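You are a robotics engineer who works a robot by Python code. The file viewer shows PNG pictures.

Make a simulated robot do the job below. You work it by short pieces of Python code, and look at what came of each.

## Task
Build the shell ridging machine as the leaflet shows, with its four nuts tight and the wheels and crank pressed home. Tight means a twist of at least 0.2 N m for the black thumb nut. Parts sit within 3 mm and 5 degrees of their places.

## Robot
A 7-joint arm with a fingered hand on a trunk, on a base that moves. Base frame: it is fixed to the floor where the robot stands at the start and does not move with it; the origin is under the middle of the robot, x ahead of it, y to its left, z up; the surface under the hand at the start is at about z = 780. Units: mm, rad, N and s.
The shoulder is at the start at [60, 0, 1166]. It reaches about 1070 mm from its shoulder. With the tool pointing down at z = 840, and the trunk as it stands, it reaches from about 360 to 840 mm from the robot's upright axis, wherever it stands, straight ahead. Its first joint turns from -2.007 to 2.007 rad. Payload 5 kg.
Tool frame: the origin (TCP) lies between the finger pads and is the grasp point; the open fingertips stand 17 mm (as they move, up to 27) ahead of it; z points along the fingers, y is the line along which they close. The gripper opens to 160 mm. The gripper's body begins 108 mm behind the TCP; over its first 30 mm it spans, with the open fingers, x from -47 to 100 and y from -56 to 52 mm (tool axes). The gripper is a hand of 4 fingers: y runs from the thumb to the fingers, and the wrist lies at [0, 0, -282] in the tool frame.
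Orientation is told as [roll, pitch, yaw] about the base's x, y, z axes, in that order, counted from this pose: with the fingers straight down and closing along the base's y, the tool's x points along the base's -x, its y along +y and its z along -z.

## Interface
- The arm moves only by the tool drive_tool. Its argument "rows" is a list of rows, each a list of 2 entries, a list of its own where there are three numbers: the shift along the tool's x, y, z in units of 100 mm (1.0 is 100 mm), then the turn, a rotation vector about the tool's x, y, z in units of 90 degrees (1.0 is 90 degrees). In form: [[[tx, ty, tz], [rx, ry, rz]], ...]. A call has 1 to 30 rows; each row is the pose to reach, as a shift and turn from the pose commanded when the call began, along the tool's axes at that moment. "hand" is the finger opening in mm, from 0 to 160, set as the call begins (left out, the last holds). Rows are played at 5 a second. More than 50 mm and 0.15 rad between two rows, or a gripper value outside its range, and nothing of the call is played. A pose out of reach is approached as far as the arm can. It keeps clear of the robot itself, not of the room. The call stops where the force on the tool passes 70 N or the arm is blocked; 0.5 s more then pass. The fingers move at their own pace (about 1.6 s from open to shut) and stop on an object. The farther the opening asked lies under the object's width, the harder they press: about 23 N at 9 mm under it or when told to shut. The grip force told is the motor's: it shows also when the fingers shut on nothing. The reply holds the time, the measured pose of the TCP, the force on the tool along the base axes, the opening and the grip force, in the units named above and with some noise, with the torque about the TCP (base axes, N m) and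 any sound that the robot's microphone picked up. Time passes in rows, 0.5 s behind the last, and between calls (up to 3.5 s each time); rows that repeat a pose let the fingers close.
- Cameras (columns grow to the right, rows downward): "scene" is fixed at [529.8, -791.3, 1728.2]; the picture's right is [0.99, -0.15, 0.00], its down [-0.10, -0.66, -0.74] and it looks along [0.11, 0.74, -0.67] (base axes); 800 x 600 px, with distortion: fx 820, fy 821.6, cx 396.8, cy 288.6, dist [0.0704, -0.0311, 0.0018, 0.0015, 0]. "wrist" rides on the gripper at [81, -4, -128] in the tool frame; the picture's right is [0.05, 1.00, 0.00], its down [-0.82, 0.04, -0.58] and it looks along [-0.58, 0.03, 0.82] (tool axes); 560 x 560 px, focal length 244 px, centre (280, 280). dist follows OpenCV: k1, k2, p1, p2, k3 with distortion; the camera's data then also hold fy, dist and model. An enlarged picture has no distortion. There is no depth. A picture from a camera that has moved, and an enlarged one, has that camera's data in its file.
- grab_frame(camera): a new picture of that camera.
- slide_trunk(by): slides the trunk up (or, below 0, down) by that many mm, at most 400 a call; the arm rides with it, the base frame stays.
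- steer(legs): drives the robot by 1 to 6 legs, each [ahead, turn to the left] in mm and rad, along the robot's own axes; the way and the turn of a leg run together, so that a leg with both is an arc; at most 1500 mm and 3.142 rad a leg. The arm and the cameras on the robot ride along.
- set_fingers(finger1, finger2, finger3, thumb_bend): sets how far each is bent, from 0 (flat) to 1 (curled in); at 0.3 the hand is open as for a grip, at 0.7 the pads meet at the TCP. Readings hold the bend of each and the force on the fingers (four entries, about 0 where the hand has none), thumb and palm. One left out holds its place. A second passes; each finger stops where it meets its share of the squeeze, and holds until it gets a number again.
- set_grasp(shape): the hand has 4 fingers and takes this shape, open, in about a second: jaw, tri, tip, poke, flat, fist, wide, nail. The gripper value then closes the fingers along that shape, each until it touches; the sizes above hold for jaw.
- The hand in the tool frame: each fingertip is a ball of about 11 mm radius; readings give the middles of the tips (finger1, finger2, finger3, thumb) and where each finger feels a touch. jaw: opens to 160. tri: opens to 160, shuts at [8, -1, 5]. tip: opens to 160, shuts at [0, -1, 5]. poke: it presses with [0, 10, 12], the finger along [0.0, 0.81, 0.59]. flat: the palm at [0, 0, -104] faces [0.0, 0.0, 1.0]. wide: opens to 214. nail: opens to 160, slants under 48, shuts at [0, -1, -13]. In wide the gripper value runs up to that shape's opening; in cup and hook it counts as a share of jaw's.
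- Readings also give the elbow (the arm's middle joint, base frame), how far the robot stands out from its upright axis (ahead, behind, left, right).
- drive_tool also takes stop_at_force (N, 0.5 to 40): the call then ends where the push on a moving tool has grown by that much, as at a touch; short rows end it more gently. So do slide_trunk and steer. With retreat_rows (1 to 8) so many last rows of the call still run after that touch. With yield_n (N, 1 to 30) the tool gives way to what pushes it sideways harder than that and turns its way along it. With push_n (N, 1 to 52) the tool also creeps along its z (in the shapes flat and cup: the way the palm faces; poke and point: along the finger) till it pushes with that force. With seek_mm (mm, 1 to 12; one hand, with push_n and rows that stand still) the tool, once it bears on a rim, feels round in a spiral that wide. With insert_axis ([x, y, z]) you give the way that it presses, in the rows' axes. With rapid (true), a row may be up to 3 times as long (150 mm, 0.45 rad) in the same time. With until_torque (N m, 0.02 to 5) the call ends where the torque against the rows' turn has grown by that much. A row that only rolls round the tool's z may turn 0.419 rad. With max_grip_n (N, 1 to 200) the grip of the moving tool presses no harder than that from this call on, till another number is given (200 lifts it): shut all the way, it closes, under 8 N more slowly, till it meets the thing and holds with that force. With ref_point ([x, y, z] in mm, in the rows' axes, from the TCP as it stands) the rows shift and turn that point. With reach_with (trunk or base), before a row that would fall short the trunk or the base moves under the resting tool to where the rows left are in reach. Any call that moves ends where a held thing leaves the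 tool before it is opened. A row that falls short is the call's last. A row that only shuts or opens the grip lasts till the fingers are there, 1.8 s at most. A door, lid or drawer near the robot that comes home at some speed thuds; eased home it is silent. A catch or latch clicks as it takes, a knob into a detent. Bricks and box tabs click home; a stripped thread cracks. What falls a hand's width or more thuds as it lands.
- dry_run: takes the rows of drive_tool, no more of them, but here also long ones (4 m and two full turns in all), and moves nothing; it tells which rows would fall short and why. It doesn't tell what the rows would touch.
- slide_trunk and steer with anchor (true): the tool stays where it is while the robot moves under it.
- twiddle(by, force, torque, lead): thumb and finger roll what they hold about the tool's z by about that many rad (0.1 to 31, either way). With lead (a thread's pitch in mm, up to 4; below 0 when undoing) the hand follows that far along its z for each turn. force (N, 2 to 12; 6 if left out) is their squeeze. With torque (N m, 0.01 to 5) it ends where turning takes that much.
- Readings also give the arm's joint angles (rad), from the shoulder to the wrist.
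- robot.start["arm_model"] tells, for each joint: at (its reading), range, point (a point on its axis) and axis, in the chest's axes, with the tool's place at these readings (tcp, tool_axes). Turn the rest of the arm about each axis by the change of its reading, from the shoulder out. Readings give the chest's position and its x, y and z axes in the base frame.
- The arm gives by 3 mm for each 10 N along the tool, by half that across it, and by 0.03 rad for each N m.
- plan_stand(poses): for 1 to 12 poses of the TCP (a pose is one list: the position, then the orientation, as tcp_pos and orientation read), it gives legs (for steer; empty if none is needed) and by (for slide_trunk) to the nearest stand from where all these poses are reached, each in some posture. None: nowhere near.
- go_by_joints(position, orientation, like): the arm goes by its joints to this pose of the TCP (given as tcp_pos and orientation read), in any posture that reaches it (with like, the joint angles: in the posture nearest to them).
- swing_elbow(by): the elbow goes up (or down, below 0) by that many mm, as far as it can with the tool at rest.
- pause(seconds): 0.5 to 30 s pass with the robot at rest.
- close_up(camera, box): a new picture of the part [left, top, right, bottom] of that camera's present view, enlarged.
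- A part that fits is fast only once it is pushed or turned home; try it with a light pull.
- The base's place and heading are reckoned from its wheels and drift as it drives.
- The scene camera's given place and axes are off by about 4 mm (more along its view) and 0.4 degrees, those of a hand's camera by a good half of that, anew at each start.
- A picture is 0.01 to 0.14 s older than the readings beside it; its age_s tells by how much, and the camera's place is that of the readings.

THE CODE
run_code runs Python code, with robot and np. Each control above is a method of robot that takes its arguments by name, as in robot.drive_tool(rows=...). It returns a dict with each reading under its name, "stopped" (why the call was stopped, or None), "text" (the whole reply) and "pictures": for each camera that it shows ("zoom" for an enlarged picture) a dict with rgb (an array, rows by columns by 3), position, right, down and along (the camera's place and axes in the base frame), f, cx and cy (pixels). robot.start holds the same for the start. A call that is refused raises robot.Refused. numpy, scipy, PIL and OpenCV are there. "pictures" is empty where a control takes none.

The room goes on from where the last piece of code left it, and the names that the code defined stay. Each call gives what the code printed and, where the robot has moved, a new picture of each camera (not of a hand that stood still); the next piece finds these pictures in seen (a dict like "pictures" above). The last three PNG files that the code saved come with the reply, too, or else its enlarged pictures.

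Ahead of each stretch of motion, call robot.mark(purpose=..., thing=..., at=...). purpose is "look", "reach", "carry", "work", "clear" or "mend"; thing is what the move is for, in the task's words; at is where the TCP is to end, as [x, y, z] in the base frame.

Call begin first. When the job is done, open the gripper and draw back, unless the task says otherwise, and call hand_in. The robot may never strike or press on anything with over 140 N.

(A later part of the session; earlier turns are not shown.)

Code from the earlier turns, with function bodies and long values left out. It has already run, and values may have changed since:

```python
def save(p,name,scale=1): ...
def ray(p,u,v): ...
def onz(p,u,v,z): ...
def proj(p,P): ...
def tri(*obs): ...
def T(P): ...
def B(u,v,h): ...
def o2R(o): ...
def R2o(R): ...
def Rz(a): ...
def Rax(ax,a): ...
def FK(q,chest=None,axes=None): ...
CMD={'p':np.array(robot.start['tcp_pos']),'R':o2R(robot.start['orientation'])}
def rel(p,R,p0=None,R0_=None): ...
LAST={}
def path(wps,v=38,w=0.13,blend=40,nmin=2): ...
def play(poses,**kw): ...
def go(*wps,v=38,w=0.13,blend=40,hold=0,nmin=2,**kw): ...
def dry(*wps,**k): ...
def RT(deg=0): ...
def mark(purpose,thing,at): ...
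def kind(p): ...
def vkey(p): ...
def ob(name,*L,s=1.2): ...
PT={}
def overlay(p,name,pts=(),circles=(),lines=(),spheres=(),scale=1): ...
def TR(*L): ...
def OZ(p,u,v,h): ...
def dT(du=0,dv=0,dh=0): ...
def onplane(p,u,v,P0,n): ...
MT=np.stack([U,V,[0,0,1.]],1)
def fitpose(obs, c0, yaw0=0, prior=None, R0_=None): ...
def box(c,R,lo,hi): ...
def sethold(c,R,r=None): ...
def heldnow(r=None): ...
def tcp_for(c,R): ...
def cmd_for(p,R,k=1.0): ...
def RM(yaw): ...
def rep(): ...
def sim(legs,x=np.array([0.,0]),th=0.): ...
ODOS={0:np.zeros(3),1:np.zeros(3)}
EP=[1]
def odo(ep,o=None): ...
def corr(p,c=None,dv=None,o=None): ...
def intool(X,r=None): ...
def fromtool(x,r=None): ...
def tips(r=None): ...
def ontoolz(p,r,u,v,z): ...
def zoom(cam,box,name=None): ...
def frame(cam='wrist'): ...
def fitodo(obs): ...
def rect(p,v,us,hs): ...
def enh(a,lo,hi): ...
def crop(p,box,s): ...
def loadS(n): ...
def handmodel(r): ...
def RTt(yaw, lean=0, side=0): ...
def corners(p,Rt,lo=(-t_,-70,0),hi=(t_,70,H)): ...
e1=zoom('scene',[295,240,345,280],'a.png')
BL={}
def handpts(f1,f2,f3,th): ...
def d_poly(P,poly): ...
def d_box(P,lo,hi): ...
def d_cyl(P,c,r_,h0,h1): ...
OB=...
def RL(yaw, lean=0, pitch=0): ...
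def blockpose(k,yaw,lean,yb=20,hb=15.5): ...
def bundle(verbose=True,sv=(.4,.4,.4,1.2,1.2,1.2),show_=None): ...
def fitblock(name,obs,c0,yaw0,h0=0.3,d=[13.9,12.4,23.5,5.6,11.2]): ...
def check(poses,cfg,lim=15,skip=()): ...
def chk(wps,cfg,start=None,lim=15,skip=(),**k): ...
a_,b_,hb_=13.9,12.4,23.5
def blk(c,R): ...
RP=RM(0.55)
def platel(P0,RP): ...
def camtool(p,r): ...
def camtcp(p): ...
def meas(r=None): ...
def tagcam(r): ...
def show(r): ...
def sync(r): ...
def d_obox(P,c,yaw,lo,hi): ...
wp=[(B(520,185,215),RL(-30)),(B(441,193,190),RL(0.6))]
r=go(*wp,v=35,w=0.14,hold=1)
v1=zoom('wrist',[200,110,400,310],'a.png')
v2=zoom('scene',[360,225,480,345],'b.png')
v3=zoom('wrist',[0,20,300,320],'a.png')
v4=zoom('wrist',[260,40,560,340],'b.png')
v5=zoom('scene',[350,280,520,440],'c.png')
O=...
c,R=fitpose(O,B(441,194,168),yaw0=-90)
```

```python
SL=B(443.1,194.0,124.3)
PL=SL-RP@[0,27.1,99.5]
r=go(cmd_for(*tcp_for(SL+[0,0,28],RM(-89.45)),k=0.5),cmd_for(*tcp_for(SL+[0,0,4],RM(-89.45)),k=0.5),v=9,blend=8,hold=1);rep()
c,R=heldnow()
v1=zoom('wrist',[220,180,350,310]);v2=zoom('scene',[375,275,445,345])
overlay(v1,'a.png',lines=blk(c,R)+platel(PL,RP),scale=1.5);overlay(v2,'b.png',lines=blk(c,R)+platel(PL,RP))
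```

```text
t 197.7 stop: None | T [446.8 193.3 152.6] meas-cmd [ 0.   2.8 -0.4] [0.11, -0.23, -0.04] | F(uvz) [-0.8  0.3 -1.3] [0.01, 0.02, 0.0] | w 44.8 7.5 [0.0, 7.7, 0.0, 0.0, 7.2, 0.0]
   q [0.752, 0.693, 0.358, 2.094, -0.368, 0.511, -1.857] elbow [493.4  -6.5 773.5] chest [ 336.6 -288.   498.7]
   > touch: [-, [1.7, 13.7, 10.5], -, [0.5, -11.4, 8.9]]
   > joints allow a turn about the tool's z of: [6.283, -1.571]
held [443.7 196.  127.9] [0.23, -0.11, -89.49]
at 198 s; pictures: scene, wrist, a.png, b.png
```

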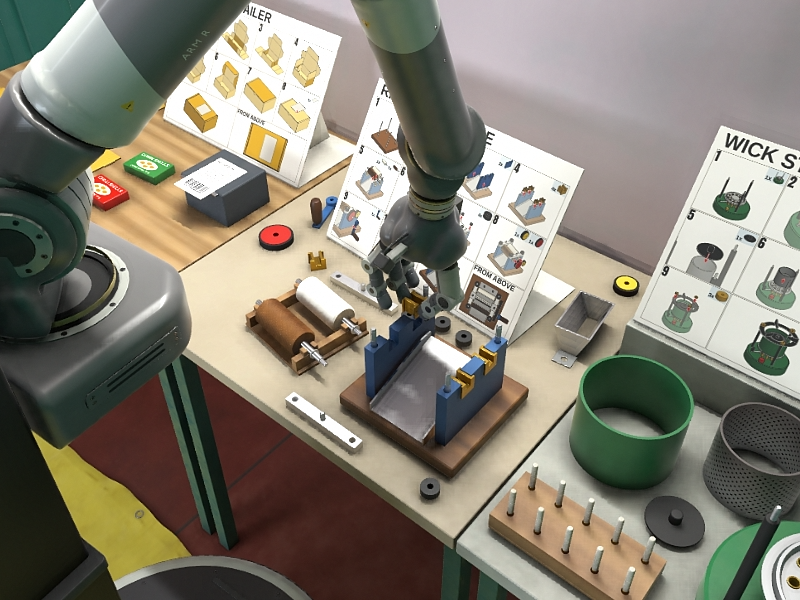

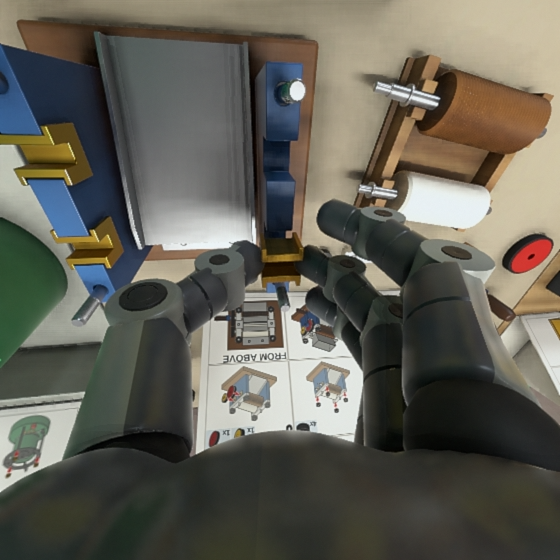

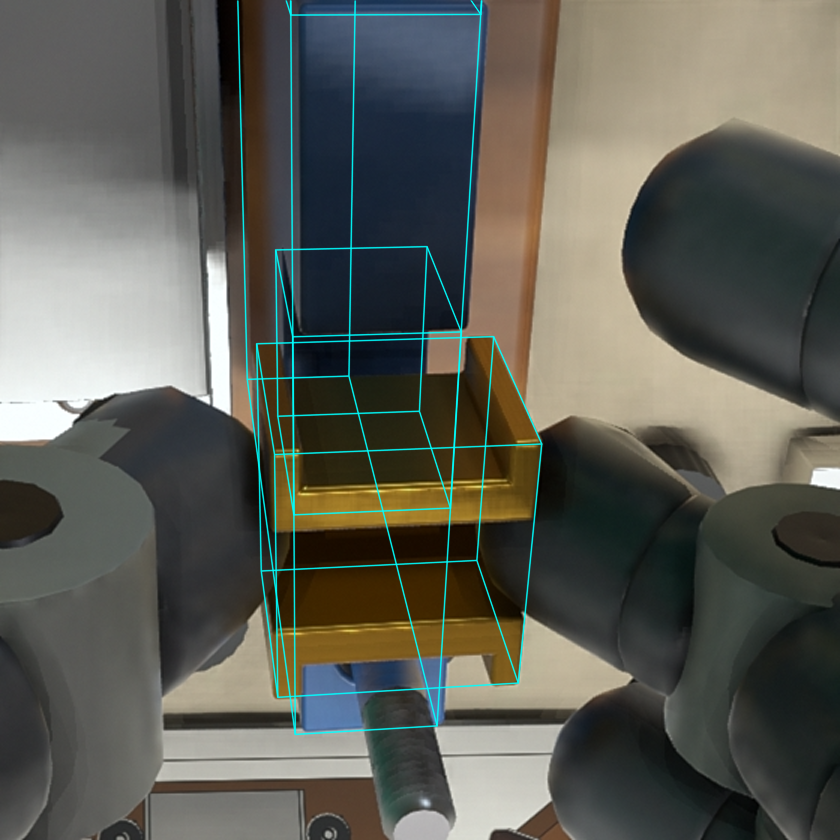

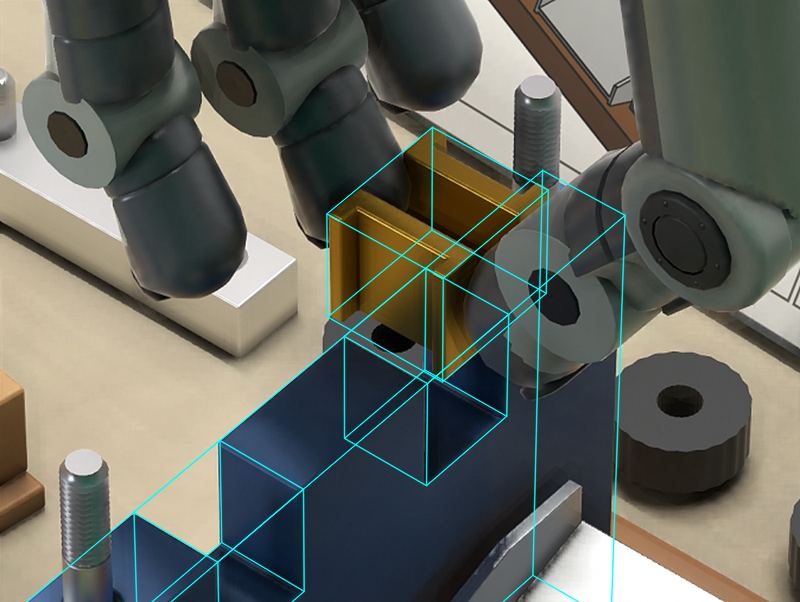

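```python
def nudge(target,h=None,tol=0.55,n=2,gain=0.85):
    for i in range(n):
        c,R=heldnow();e=MT.T@(target-c)
        if np.abs(e[:2]).max()<tol: break
        go((dT(gain*e[0],gain*e[1],0 if h is None else h-T(c)[2]),None),v=5,nmin=2);rep()
SL=B(442.5,193.7,124.3)
nudge(SL,h=126.5)
c,R=heldnow()
r=go((dT(0,0,99.3-T(c)[2]),None),v=3.5,stop_at_force=4.5);rep()
v2=zoom('scene',[375,285,445,355],'b.png')
```

```text
t 198.5 stop: None | T [446.1 192.3 151. ] meas-cmd [ 0.3  3.7 -0.6] [0.17, -0.32, -0.06] | F(uvz) [-0.3 -0.4 -0.8] [-0.01, 0.01, 0.01] | w 44.8 7.1 [0.0, 7.8, 0.1, 0.1, 7.2, 0.0]
   q [0.75, 0.693, 0.356, 2.103, -0.367, 0.499, -1.85] elbow [496.4  -4.1 771.6] chest [ 336.4 -288.   498.7]
   > touch: [-, [1.9, 13.7, 10.0], -, [1.7, -11.0, 8.5]]
   > joints allow a turn about the tool's z of: [6.283, -1.571]
held [443.  195.  126.3] [0.35, -0.15, -89.51]
t 199.3 stop: None | T [446.  188.2 151.6] meas-cmd [ 0.6  0.8 -0.2] [0.15, -0.19, 0.01] | F(uvz) [ 0.9  0.9 -1.2] [0.03, -0.01, 0.02] | w 44.8 7.6 [0.1, 7.6, 0.0, 0.1, 7.3, 0.0]
   q [0.752, 0.691, 0.354, 2.107, -0.367, 0.496, -1.85] elbow [496.4  -4.1 771.6] chest [ 336.5 -288.1  498.7]
   > touch: [-, [2.0, 14.0, 10.3], -, [1.5, -10.6, 8.4]]
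   > joints allow a turn about the tool's z of: [6.283, -1.571]
held [442.8 190.9 126.9] [0.24, -0.05, -89.44]
t 201.6 stop: None | T [445.  191.  124.4] meas-cmd [-0.4  3.6  0.2] [-0.08, 0.17, 0.02] | F(uvz) [0.5 0.7 0.9] [-0.02, 0.01, 0.0] | w 44.8 8.1 [0.0, 8.5, 0.0, 0.0, 7.6, 0.0]
   q [0.733, 0.759, 0.332, 2.084, -0.375, 0.452, -1.831] elbow [501.    8.5 752.5] chest [ 336.4 -288.1  498.7]
   > touch: [-, [2.7, 15.0, 9.1], -, [1.0, -11.4, 9.0]]
   > joints allow a turn about the tool's z of: [6.283, -1.745]
held [441.7 193.6  99.7] [-0.23, 0.05, -89.44]
at 202 s; pictures: scene, wrist, b.png
```

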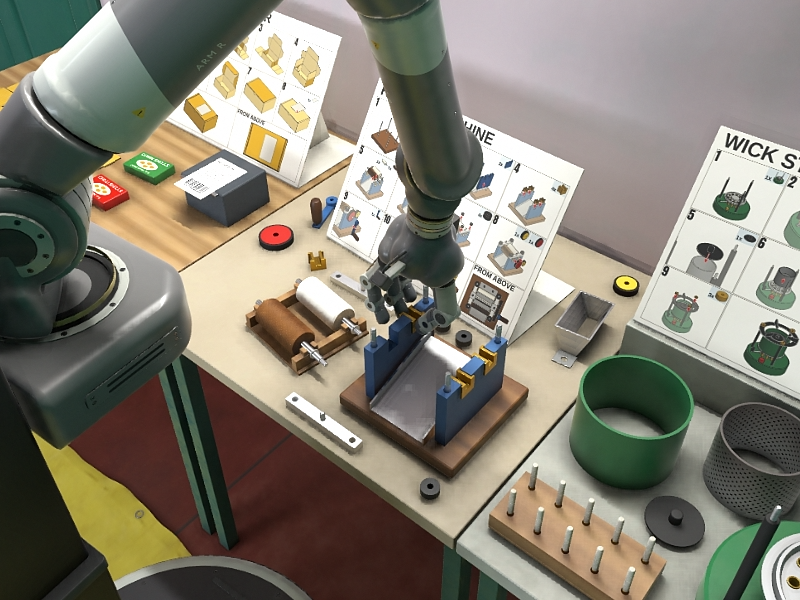

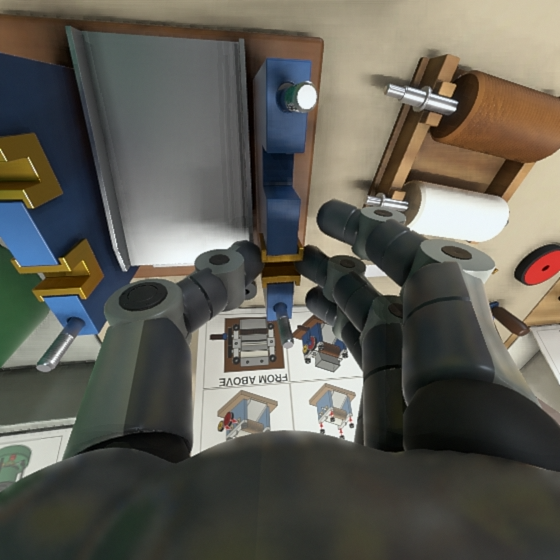

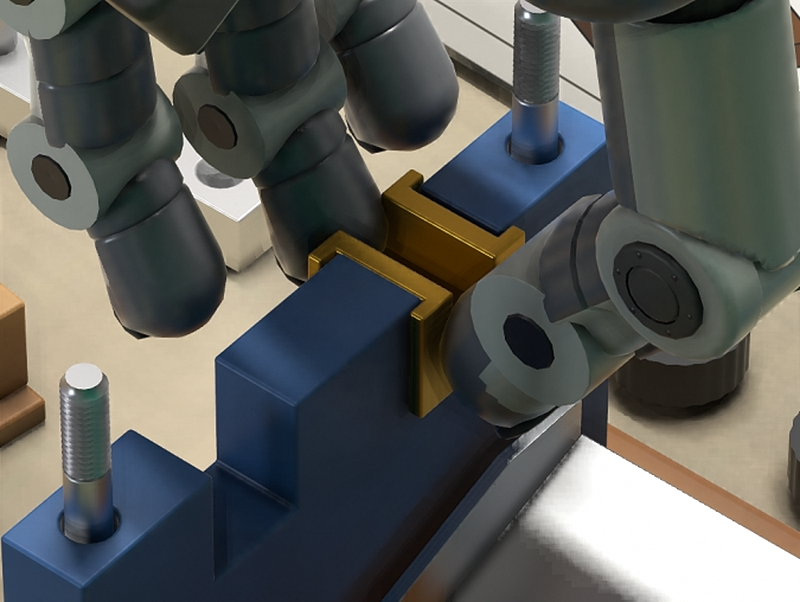

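```python
def d_seg(P,a,b,r_):
    a=np.array(a,float);b=np.array(b,float);e=b-a;L=np.linalg.norm(e);e/=L;t=(P-a)@e;rad=np.linalg.norm(P-a-t[:,None]*e,axis=1)-r_;ax=np.maximum(-t,t-L)
    return np.linalg.norm(np.maximum(np.stack([rad,ax],1),0),axis=1)+np.minimum(np.maximum(rad,ax),0)
OB['white']=lambda P:d_seg(P,(205,202,32),(303,186,32),25);OB['brown']=lambda P:d_seg(P,(194,122,32),(292,107,32),25)
OB['cradle']=lambda P:d_obox(P,(249,154,0),-9,(-72,-70,0),(72,70,30));OB['barB']=lambda P:d_box(P,(197,265,0),(339,283,13));OB['red']=lambda P:d_cyl(P,(42.4,283.4),32,0,14)
BL[1]=fitblock('b1',[((-1,-1,1),e1,250,320),((1,-1,1),e1,483,281),((-1,-1,0),e1,263,473),((1,-1,0),e1,497,434),((-1,1,1),e1,213,191),((1,1,1),e1,445,153),((-.5,-1,1),e1,318,309),((.5,-1,1),e1,416,293)],(153,277),50)
pg,Rg=blockpose(1,BL[1][2]-90,0,yb=-1,hb=19.5);print(T(pg))
up=(dT(0,0,68),None)
wp=[(B(300,240,190),RL(-20)),(pg+[0,0,50],Rg)]
m1_=chk(wp,(31,31,31,-33),start=(up[0],CMD['R']),blend=50);m2_=chk([(pg,Rg)],(31,31,31,-33),start=wp[-1])
if min(m1_,m2_)>3:
    mark('clear','brass block',up[0])
    r=play([(CMD['p'],CMD['R'])]*3+path([up],v=25),hand=43,max_grip_n=20)
    mark('reach','brass block',pg)
    r=go(*wp,v=40,w=0.145,blend=60,hand=40);print(r['fingertips'])
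    u7=zoom('wrist',[210,130,370,290],'a.png');v2=zoom('scene',[360,280,520,400],'b.png')
```

```text
b1 [152.4 279.4  54.8] 2.0
[151.5 280.   22.5]
clear: {}
clear: {'barB': (7.4, 'thumb', [152.0, 280.0, 22.0]), 'table': (5.7, 'f1', [152.0, 280.0, 22.0]), 'cradle': (10.2, 'thumb', [152.0, 280.0, 22.0])}
t 204.5 stop: None | T [443.8 191.4 192. ] meas-cmd [-1.6  4.  -0.2] [-0.04, 0.12, 0.03] | F(uvz) [-0.4  0.1  0.1] [-0.02, -0.01, 0.03] | w 42.6 0.0 [0.0, 0.0, 0.0, 0.1, 0.0, 0.0]
   q [0.796, 0.606, 0.412, 2.114, -0.358, 0.6, -1.897] elbow [486.8 -30.9 796.4] chest [ 336.5 -288.1  498.7]
   > joints allow a turn about the tool's z of: [6.283, -1.571]
t 207.2 stop: None | T [151.  280.8  71.7] meas-cmd [-0.5  0.8 -0.8] [0.04, 0.23, 0.2] | F(uvz) [-0.   0.7  0. ] [-0.01, 0.01, 0.01] | w 39.8 0.1 [0.1, 0.1, 0.0, 0.0, 0.0, 0.0]
   q [-0.199, 0.951, 0.059, 1.745, -0.236, 0.517, -0.688] elbow [239.3  96.8 688.3] chest [ 335.4 -288.1  498.6]
   > joints allow a turn about the tool's z of: [4.887, -2.793]
[[30.2, 30.1, 6.2], [0.2, 30.8, 6.7], [-29.7, 31.2, 6.0], [-0.7, -33.1, 3.4]]
at 207 s; pictures: scene, wrist, a.png, b.png
```

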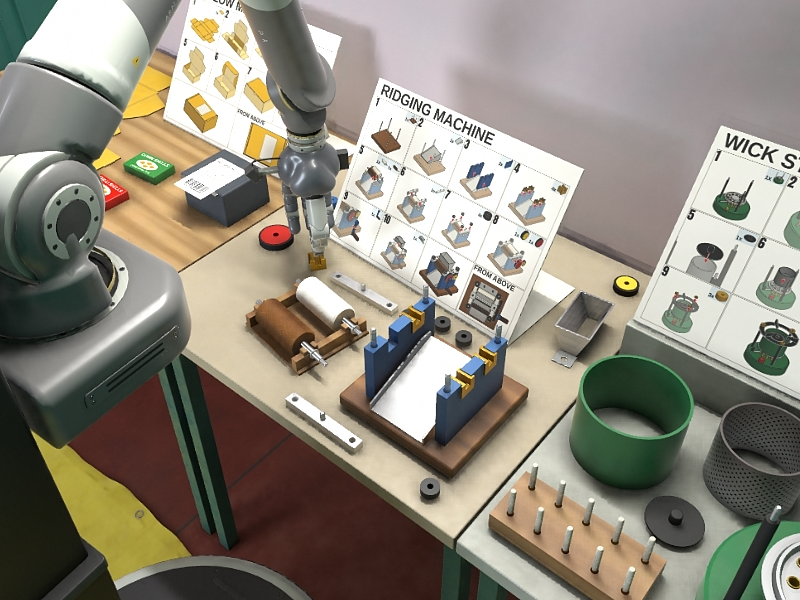

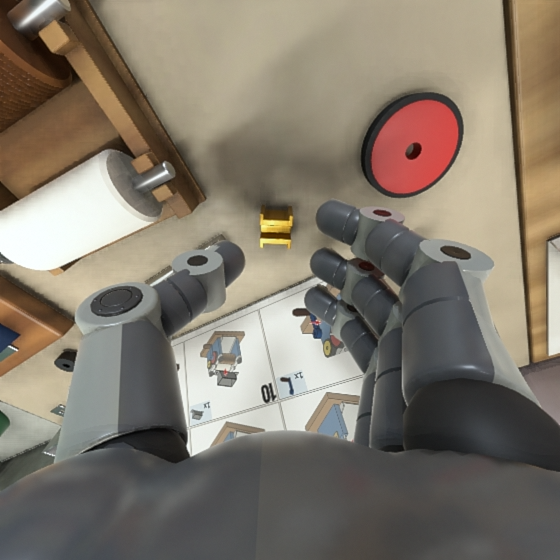

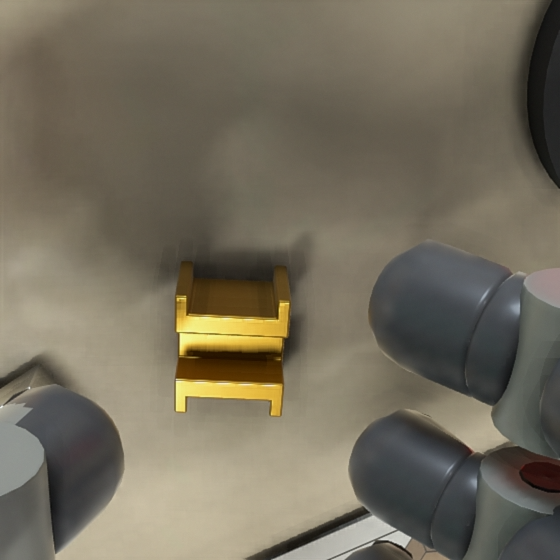

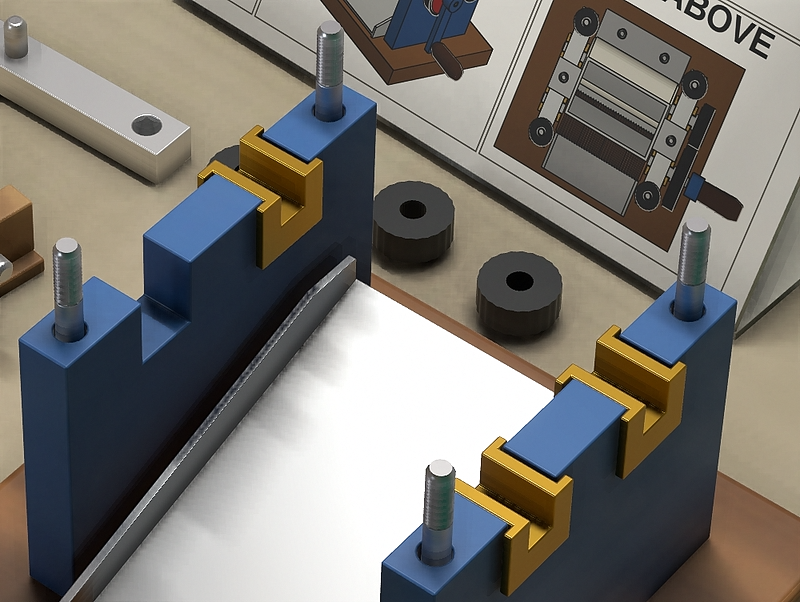

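```python
x=fitblock('b1',[((-1,-1,1),u7,175,295),((-1,1,1),u7,292,301),((1,-1,1),u7,175,412),((1,1,1),u7,281,416),((-1,-1,0),u7,182,261),((-1,1,0),u7,288,266),((.5,-1,1),u7,175,379),((.5,1,1),u7,283,384)],(152,280),55)
print('rods by scene',OZ(v2,67,245,157.1),OZ(v2,440,468,157.1),OZ(v2,697,228,157),OZ(v2,331,27,157))
rw=zoom('wrist',[345,80,480,215],'c.png');rl=zoom('wrist',[0,0,240,280])
pg,Rg=blockpose(1,x[2]-90,0,yb=-1,hb=20.5);pg=B(x[0],x[1],20.5)-Rg@[0,-1,3]
r=go(cmd_for(pg,Rg,0.5),v=14,max_grip_n=20)
print(intool(B(x[0],x[1],17)))
r=robot.set_fingers(finger2=0.72,thumb_bend=0.72);show(r);print(r['fingertips'],r['bend'])
if r['finger forces'][1]<4: r=robot.set_fingers(finger2=0.72,thumb_bend=0.72);show(r);print(r['fingertips'],r['bend'])
assert r['finger forces'][1]>3
mark('carry','brass block',B(444,140,124))
r=go((dT(0,0,110),None),(B(330,190,205),RL(-10)),(B(443,139,190),RL(0.6,3)),v=38,blend=60,hold=1)
v1=zoom('wrist',[200,130,380,310],'a.png');v2=zoom('scene',[345,260,455,370],'b.png')
```

```text
b1 [151.7 279.2  54.9] 1.9
rods by scene [443.6 107.9 157.1] [571.6 108.6 157.1] [571.2 224.  157. ] [442.3 224.2 157. ]
t 208.8 stop: None | T [151.2 282.8  22.5] meas-cmd [ 0.1  3.4 -1.4] [0.05, 0.14, 0.25] | F(uvz) [-0.3 -0.1 -0.7] [-0.01, -0.01, 0.04] | w 39.8 0.1 [0.0, 0.1, 0.0, 0.0, 0.0, 0.1]
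   q [-0.202, 1.063, 0.052, 1.689, -0.229, 0.454, -0.665] elbow [231.9 114.9 650.1] chest [ 335.2 -288.1  498.6]
   > joints allow a turn about the tool's z of: [4.887, -2.967]
[ 2.6 -2.5  5.5]
t 210.1 stop: None | T [151.8 282.6  24.6] meas-cmd [0.7 3.2 0.6] [0.08, 0.28, 0.28] | F(uvz) [-0.3 -1.2  3.3] [0.08, 0.06, 0.01] | w 36.5 10.9 [0.0, 10.4, 0.0, 0.0, 11.6, 0.0]
   q [-0.201, 1.059, 0.054, 1.693, -0.229, 0.452, -0.665] elbow [234.6 115.3 652.7] chest [ 335.4 -288.6  498.6]
   > mean force: [-0.11, -0.49, 1.24]
   > touch: [-, [-3.2, 23.0, 8.4], -, [-2.3, -2.4, 5.9]]
[[30.2, 30.1, 6.2], [-0.2, 28.6, 9.2], [-29.7, 31.2, 6.0], [0.5, -11.0, 4.3]] [0.6, 0.6, 0.6, 0.7]
t 213.4 stop: None | T [442.2 141.5 190.3] meas-cmd [-0.8  2.5  0.3] [-0.01, 0.08, -0.02] | F(uvz) [ 0.3  0.2 -0.6] [0.04, -0.0, 0.01] | w 30.1 14.9 [0.0, 21.5, 0.1, 0.1, 8.7, 0.0]
   q [0.712, 0.51, 0.321, 2.276, -0.386, 0.473, -1.805] elbow [453.5 -44.4 819.5] chest [ 335.3 -288.1  498.6]
   > touch: [-, [0.1, 29.8, 8.9], -, [-0.3, 6.1, 3.2]]
   > joints allow a turn about the tool's z of: [6.283, -1.745]
at 213 s; pictures: scene, wrist, c.png, a.png, b.png
```

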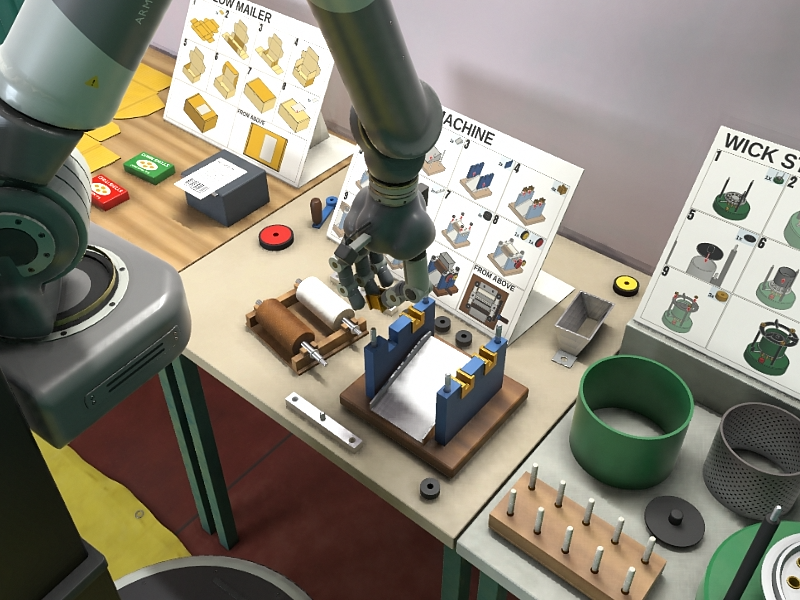

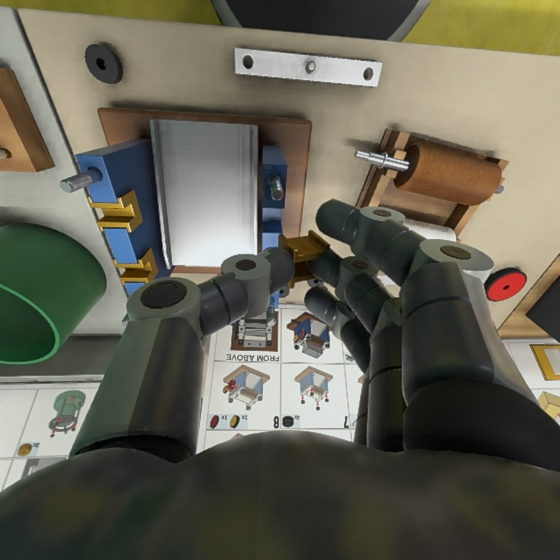

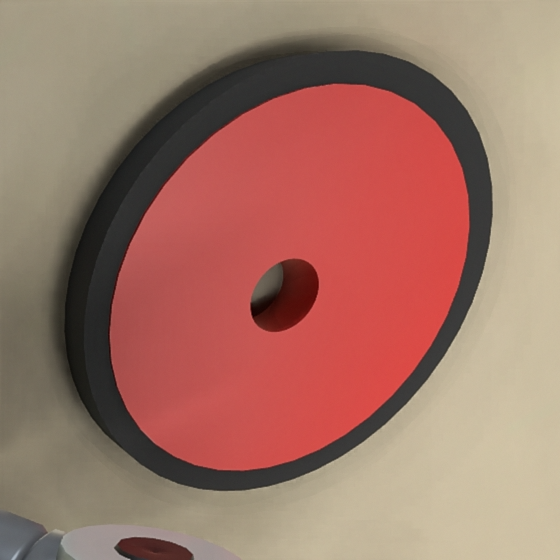

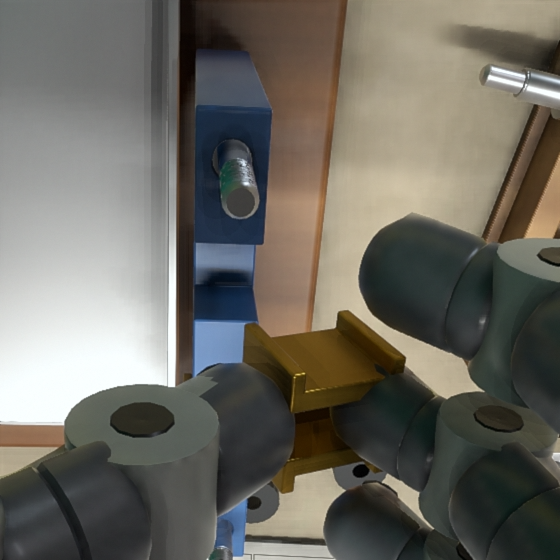

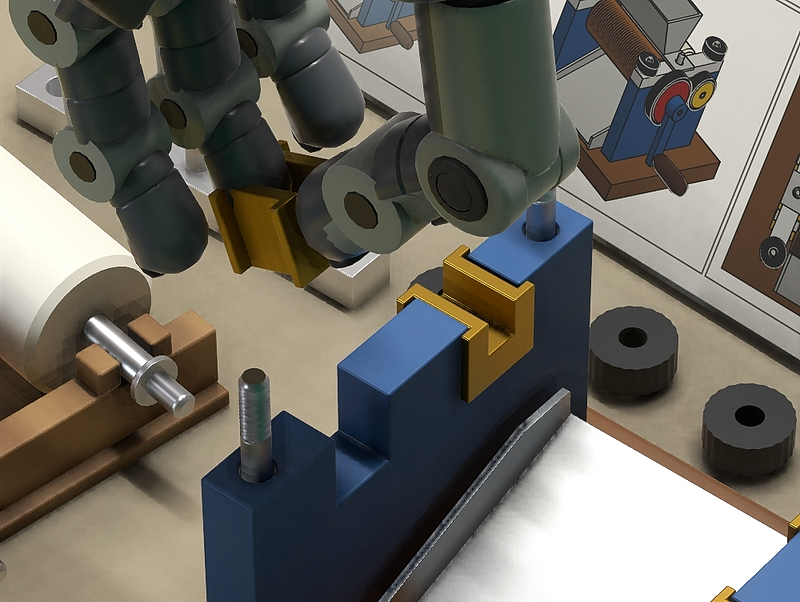

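```python
print(LAST['fingertips'])
r=robot.set_fingers(finger1=0.48,finger3=0.48);show(r);print(r['fingertips'])
v1=zoom('wrist',[240,190,370,320],'a.png');v2=zoom('scene',[350,270,410,330],'b.png');v3=zoom('wrist',[220,130,340,250],'c.png')
```

```text
[[30.2, 30.1, 6.2], [-0.2, 28.6, 9.2], [-29.7, 31.2, 6.0], [0.3, -1.9, -0.3]]
t 214.7 stop: None | T [442.3 141.7 190.3] meas-cmd [-0.7  2.7  0.3] [-0.03, 0.03, -0.1] | F(uvz) [-0.7  1.3 -1.4] [0.01, -0.03, -0.01] | w 50.7 16.5 [0.0, 24.6, 0.0, 0.1, 8.4, 0.0]
   q [0.71, 0.51, 0.319, 2.276, -0.387, 0.475, -1.803] elbow [450.6 -45.2 817.4] chest [ 335.3 -288.1  498.6]
   > mean force: [0.19, 0.0, -1.01]
   > touch: [-, [0.2, 26.8, 10.2], -, [-0.2, 5.4, 4.3]]
[[30.7, 54.3, 7.3], [0.2, 27.0, 8.9], [-30.5, 53.7, 7.0], [0.2, -4.2, 0.3]]
at 215 s; pictures: scene, wrist, a.png, b.png, c.png
```

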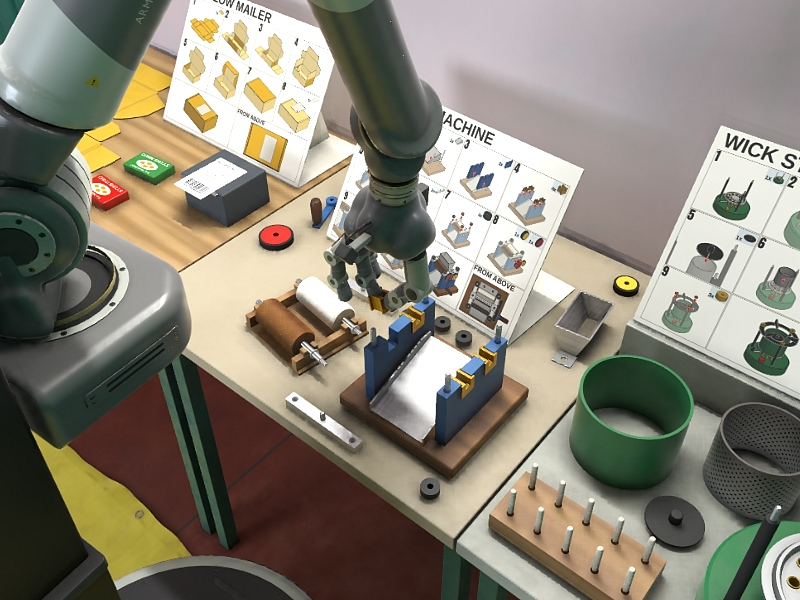

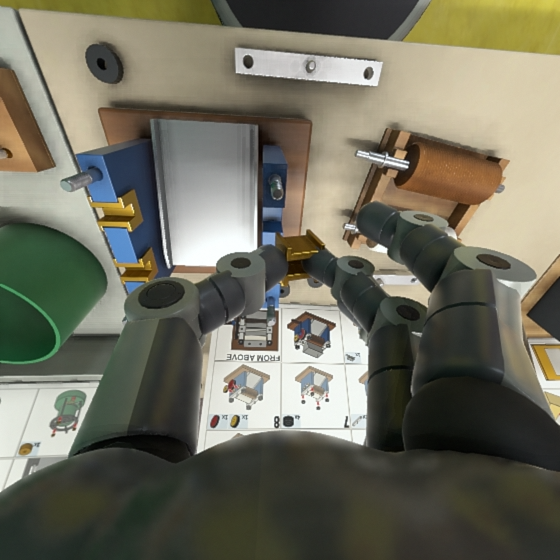

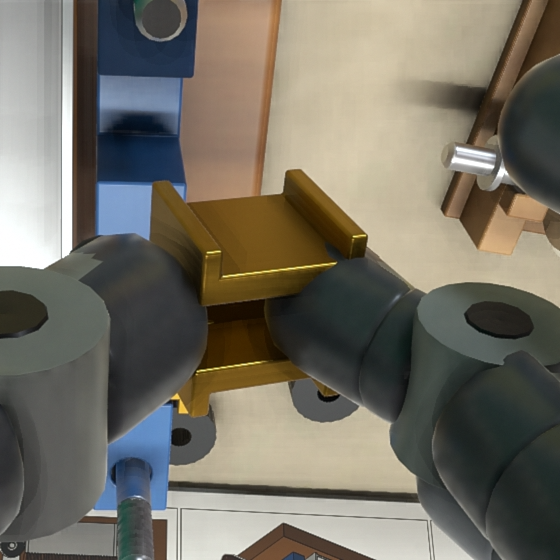

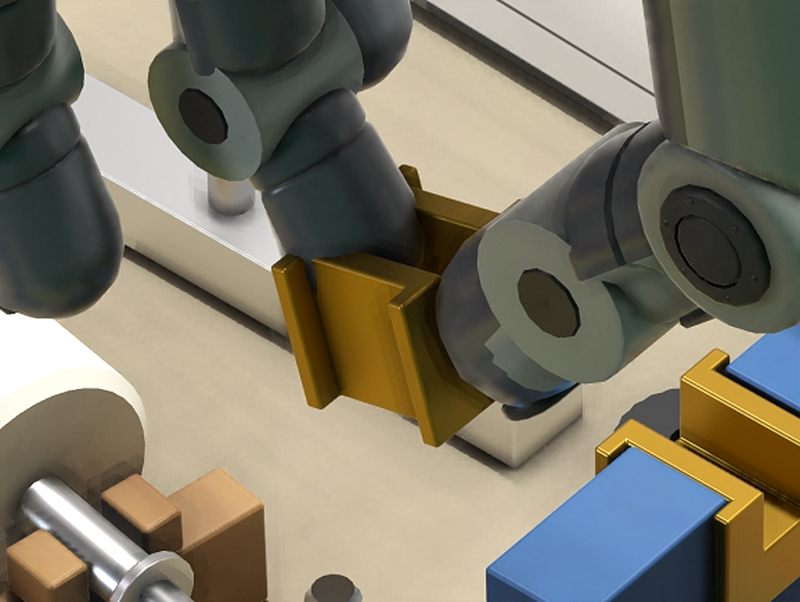

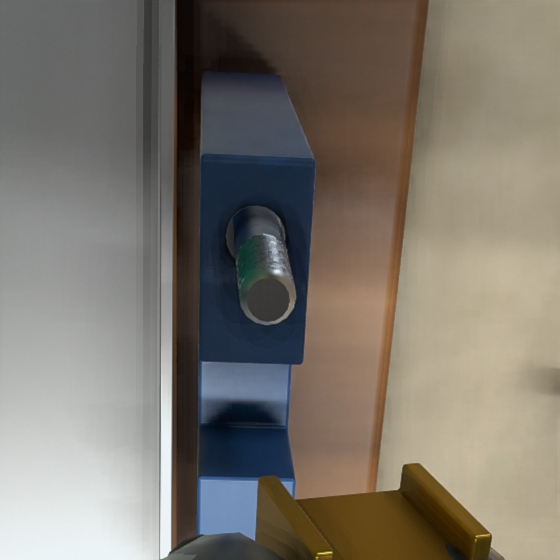

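```python
O=[((a_,b_,0),v1,152,182),((a_,-b_,0),v1,300,169),((a_,b_,hb_),v1,203,252),((a_,-b_,hb_),v1,368,236),((-a_,b_,hb_),v1,190,418),((-a_,-b_,hb_),v1,339,394),((5.6,b_,hb_),v1,200,306),
((a_,-b_,0),v2,309,407),((a_,-b_,hb_),v2,272,266),((a_,b_,0),v2,437,447),((-a_,-b_,hb_),v2,404,163),((a_,b_,hb_),v2,399,308)]
c,R=fitpose(O,B(432,144,165),yaw0=-90);sethold(c,R)
print('plate top corners',[OZ(v3,u,v,124.3) for u,v in [(201,155),(314,156),(199,362),(303,364),(198,477),(296,479)]],OZ(v3,268,300,157.1))
SL=B(443.3,139.2,124.3)
wp=[cmd_for(*tcp_for(SL+[0,0,36],RM(-89.45)),k=0.6),cmd_for(*tcp_for(SL+[0,0,9],RM(-89.45)),k=0.6)]
print(T(wp[1][0]),MT.T@wp[1][1])
m=chk(wp+[(wp[1][0]-[0,0,33],None)],(54,27,54,-4),skip=())
```

```text
fit [431.6 143.3 164.5] rot about U,V,Z deg [0.35, -15.28, 0.12] res [1.5 2.5 2.2 2.  0.3 2.1 0.9 2.3 4.5 2.6 2.9 0.9]
plate top corners [array([452.4,  95.4, 124.3]), array([434.9,  94.6, 124.3]), array([452. , 127.9, 124.3]), array([434.1, 127.4, 124.3]), array([451.7, 149.1, 124.3]), array([433.8, 148.8, 124.3])] [442.9 107.6 157.1]
[460.9 136.2 155.2] [[ 0.  -0.9 -0.3]
 [-1.  -0.  -0. ]
 [ 0.   0.3 -0.9]]
clear: {'plateL': (-8.4, 'f2', [461.0, 136.0, 122.0])}
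at 215 s; pictures: none, as the robot has not moved
```

```python
SL=B(443.0,138.5,124.3);PL=SL+RP@[0,27.1,-99.5]
wp=[cmd_for(*tcp_for(SL+[0,0,36],RM(-89.45)),k=0.6),cmd_for(*tcp_for(SL+[0,0,6],RM(-89.45)),k=0.6)]
r=go(*wp,v=9,w=0.08,blend=8,hold=1,max_grip_n=12);rep();print(r['fingertips'])
c,R=heldnow()
v1=zoom('wrist',[240,170,380,310]);v2=zoom('scene',[355,295,425,365])
overlay(v1,'a.png',lines=blk(c,R)+platel(PL,RP),scale=1.5);overlay(v2,'b.png',lines=blk(c,R)+platel(PL,RP))
```

```text
t 216.0 stop: stopped in row 5: the held thing left the tool; the commanded pose is now the measured one | T [451.4 138.1 186.1] meas-cmd [0. 0. 0.] [0.0, 0.0, 0.0] | F(uvz) [-0.2 -0.6 -0.2] [0.0, -0.01, 0.02] | w 55.2 13.8 [0.1, 25.3, 0.0, 0.0, 2.4, 0.0]
   q [0.935, 0.583, 0.454, 2.217, -0.312, 0.569, -2.04] elbow [505.1 -59.  801.4] chest [ 335.4 -288.2  498.6]
   > touch: [-, [-0.2, 24.0, 9.9], -, [0.7, 0.8, 6.7]]
   > joints allow a turn about the tool's z of: [6.283, -1.571]
held [437.2 139.4 161.9] [5.78, -5.92, -89.16]
[[30.7, 54.3, 7.3], [-0.4, 23.7, 9.2], [-30.1, 55.6, 6.3], [-0.2, -9.1, 2.1]]
at 216 s; pictures: scene, wrist, a.png, b.png
```

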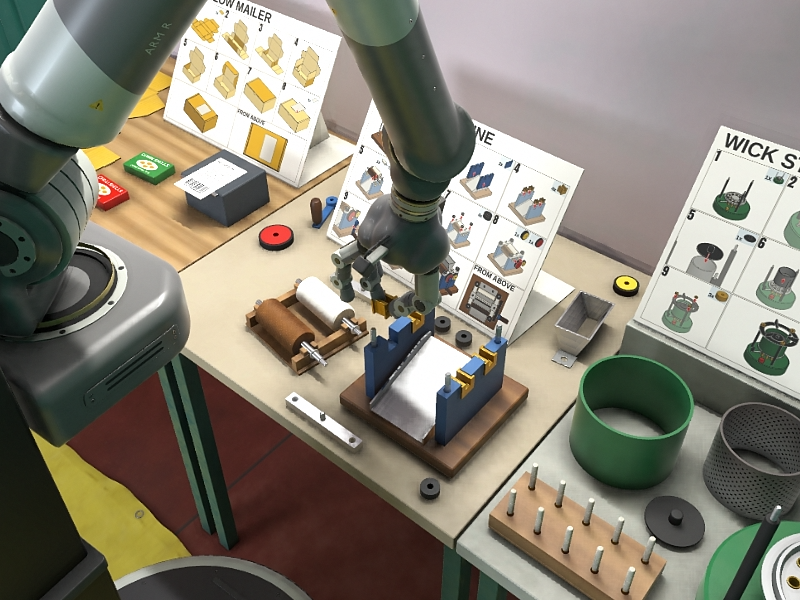

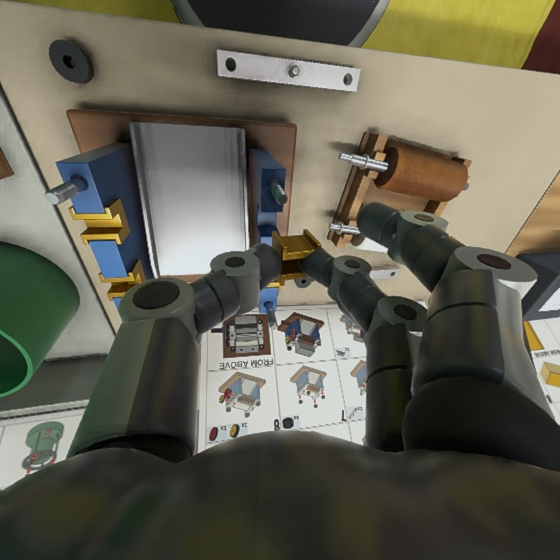

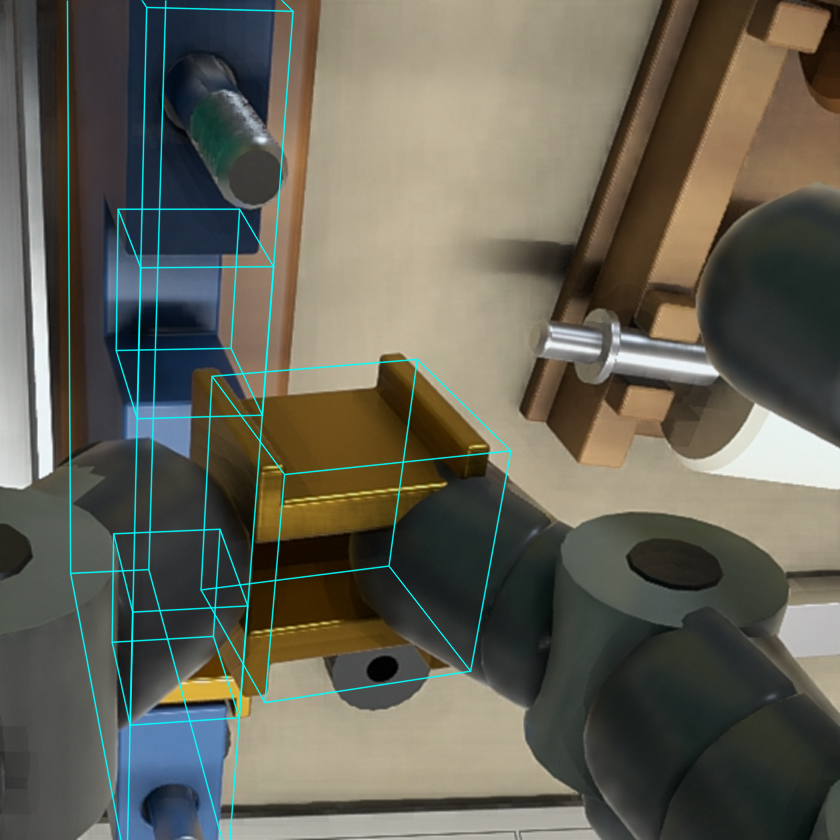

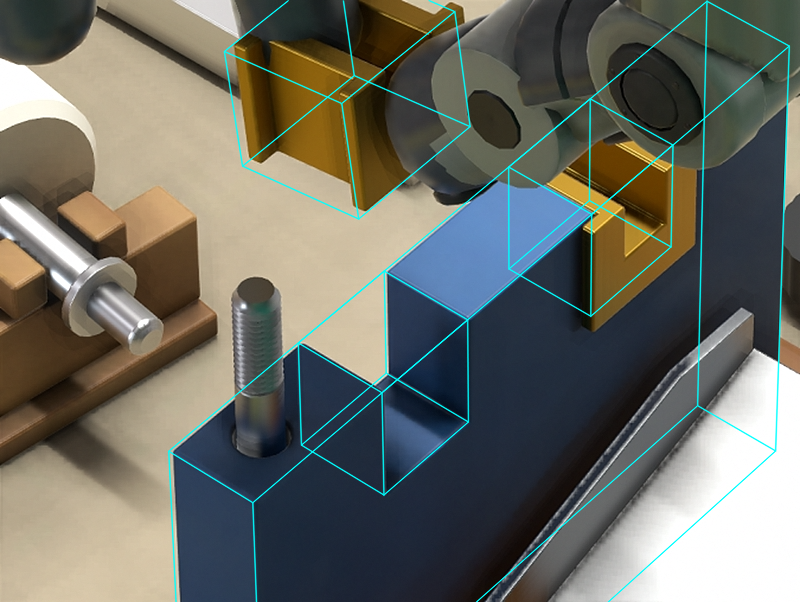

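```python
r=robot.pause(seconds=0.6);sync(r);show(r);print(r['fingertips'])
c,R=heldnow()
v1=zoom('wrist',[240,170,380,310]);v2=zoom('scene',[355,280,425,350])
save(v1,'a.png');save(v2,'b.png');overlay(v1,'c.png',lines=platel(PL,RP))
```

```text
t 216.6 stop: None | T [451.5 138.2 186.1] meas-cmd [0. 0. 0.] [0.0, 0.0, 0.0] | F(uvz) [-0.3 -0.5 -1. ] [0.04, -0.03, 0.0] | w 55.2 12.9 [0.1, 24.9, 0.0, 0.1, 0.8, 0.0]
   q [0.935, 0.585, 0.454, 2.217, -0.312, 0.569, -2.042] elbow [504.  -56.7 801. ] chest [ 335.5 -288.1  498.6]
   > mean force: [0.06, -0.07, -0.45]
   > touch: [-, [-0.4, 24.9, 9.4], -, [-0.6, 0.9, 8.4]]
[[30.7, 54.3, 7.3], [-0.1, 25.1, 8.2], [-30.1, 55.6, 6.3], [0.5, -8.8, 3.6]]
at 217 s; pictures: scene, wrist, a.png, b.png, c.png
```

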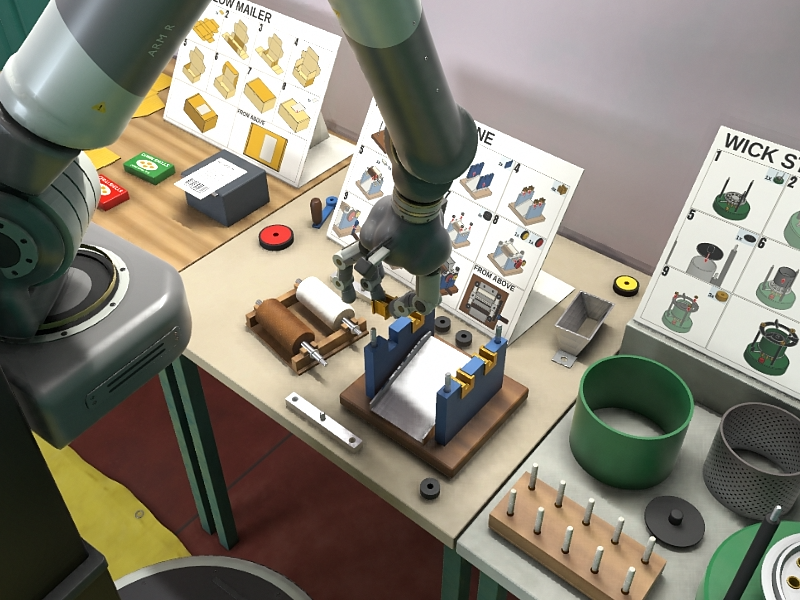

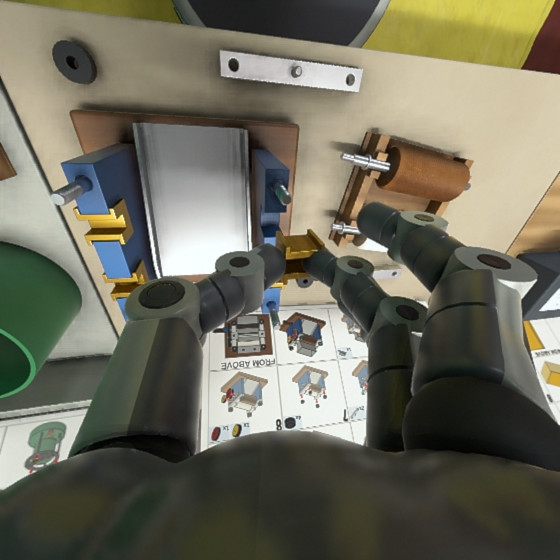

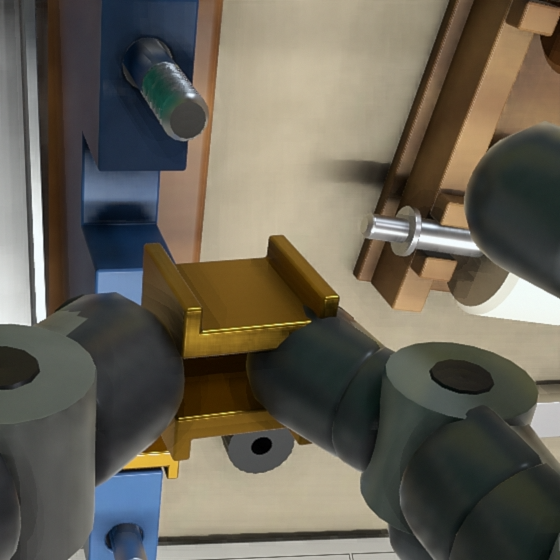

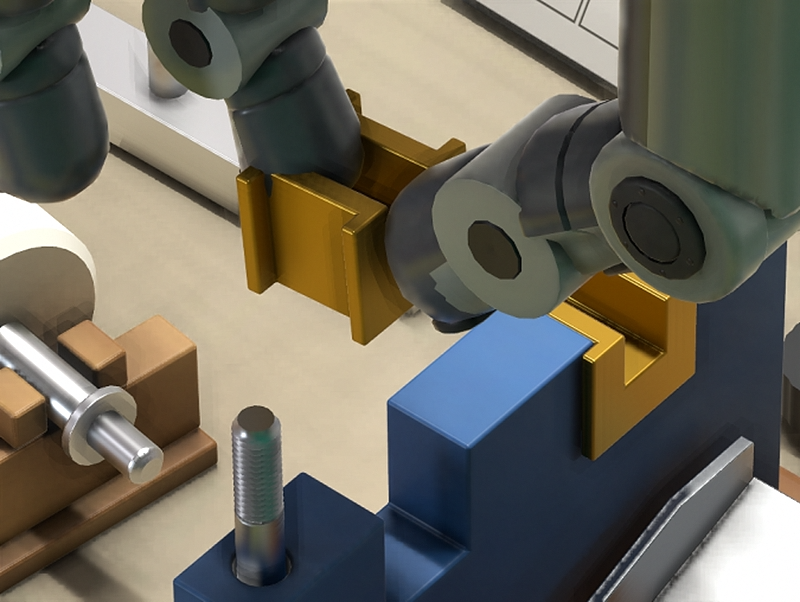

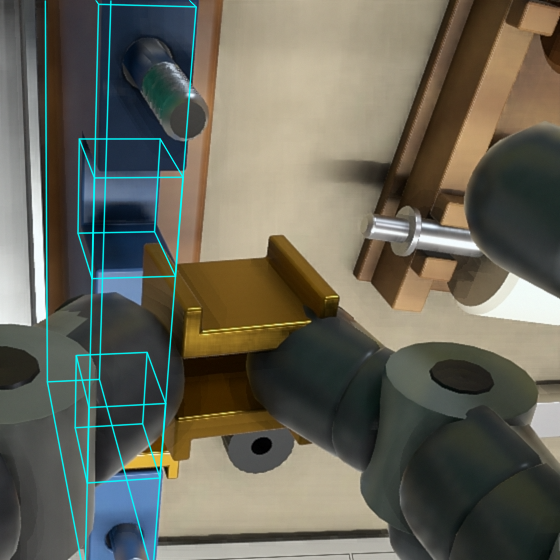

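```python
PLt=lambda x,y,z:PL+RP@[x,y,z]
print('scene plate',[OZ(v2,u,v,124.3) for u,v in [(302,472),(384,517),(387,402),(470,447)]])
ODOsave=ODOS[2].copy()
fitodo([(PLt(9,-37.8,99.5),v1,100,170),(PLt(-9,-37.8,99.5),v1,186,170),(PLt(9,-16.4,99.5),v1,96,269),('rodFL',v1,186,121),('whiteTip',v1,367,226),('nut1',v1,261,446),(PLt(-9,37.8,99.5),v1,162,472)])
O=[((a_,b_,0),v1,143,244),((a_,-b_,0),v1,283,235),((a_,b_,hb_),v1,186,309),((a_,-b_,hb_),v1,339,296),((-a_,b_,hb_),v1,176,461),((5.6,b_,hb_),v1,184,359),((-5.6,b_,hb_),v1,179,421),
((a_,-b_,0),v2,249,291),((a_,-b_,hb_),v2,235,177),((a_,b_,0),v2,364,346),((-a_,-b_,hb_),v2,351,89),((a_,b_,hb_),v2,351,233),((-a_,b_,hb_),v2,467,143)]
c,R=fitpose(O,B(438,139,163),yaw0=-90);sethold(c,R,v1)
wp=[cmd_for(*tcp_for(SL+[0,0,30],RM(-89.45))),cmd_for(*tcp_for(SL+[0,0,5],RM(-89.45)))]
r=go(*wp,v=9,w=0.05,blend=8,hold=2,max_grip_n=20);rep();print(r['fingertips'])
c,R=heldnow()
v1=zoom('wrist',[240,170,380,310]);v2=zoom('scene',[355,295,425,365])
overlay(v1,'a.png',lines=blk(c,R)+platel(PL,RP),scale=1.5);overlay(v2,'b.png',lines=blk(c,R)+platel(PL,RP))
```

```text
scene plate [array([434.8, 127.8, 124.3]), array([451.8, 128.6, 124.3]), array([434.7, 149.2, 124.3]), array([452.1, 149.9, 124.3])]
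odo [-8.3  5.7  8.9] res [[-1.2  0.5]
 [ 1.6  0. ]
 [ 0.1  1.2]
 [-0.4 -2.1]
 [-0.6  1.5]
 [-0.2 -0.4]
 [ 1.3 -0.5]]
fit [437.9 140.3 161.8] rot about U,V,Z deg [-0.45, -5.85, 0.29] res [0.4 1.5 2.2 2.5 3.1 0.9 1.8 0.6 1.  2.  2.7 0.6 1.7]
t 217.4 stop: stopped in row 2: the held thing left the tool; the commanded pose is now the measured one | T [451.7 141.8 186.5] meas-cmd [0. 0. 0.] [0.0, 0.0, 0.0] | F(uvz) [-0.4  0.9 -0.5] [-0.0, -0.04, 0.02] | w 55.9 13.4 [0.0, 25.1, 0.0, 0.1, 0.8, 0.1]
   q [0.935, 0.583, 0.456, 2.217, -0.312, 0.572, -2.042] elbow [505.9 -58.6 801.4] chest [ 335.  -288.1  498.6]
   > touch: [-, [-0.4, 24.2, 10.3], -, [0.8, 0.9, 7.6]]
   > joints allow a turn about the tool's z of: [6.283, -1.571]
held [437.2 142.3 162.2] [4.24, -4.98, -89.62]
[[30.7, 54.3, 7.3], [-0.1, 25.1, 8.2], [-30.1, 55.6, 6.3], [0.3, -8.7, 2.1]]
at 217 s; pictures: scene, wrist, a.png, b.png
```

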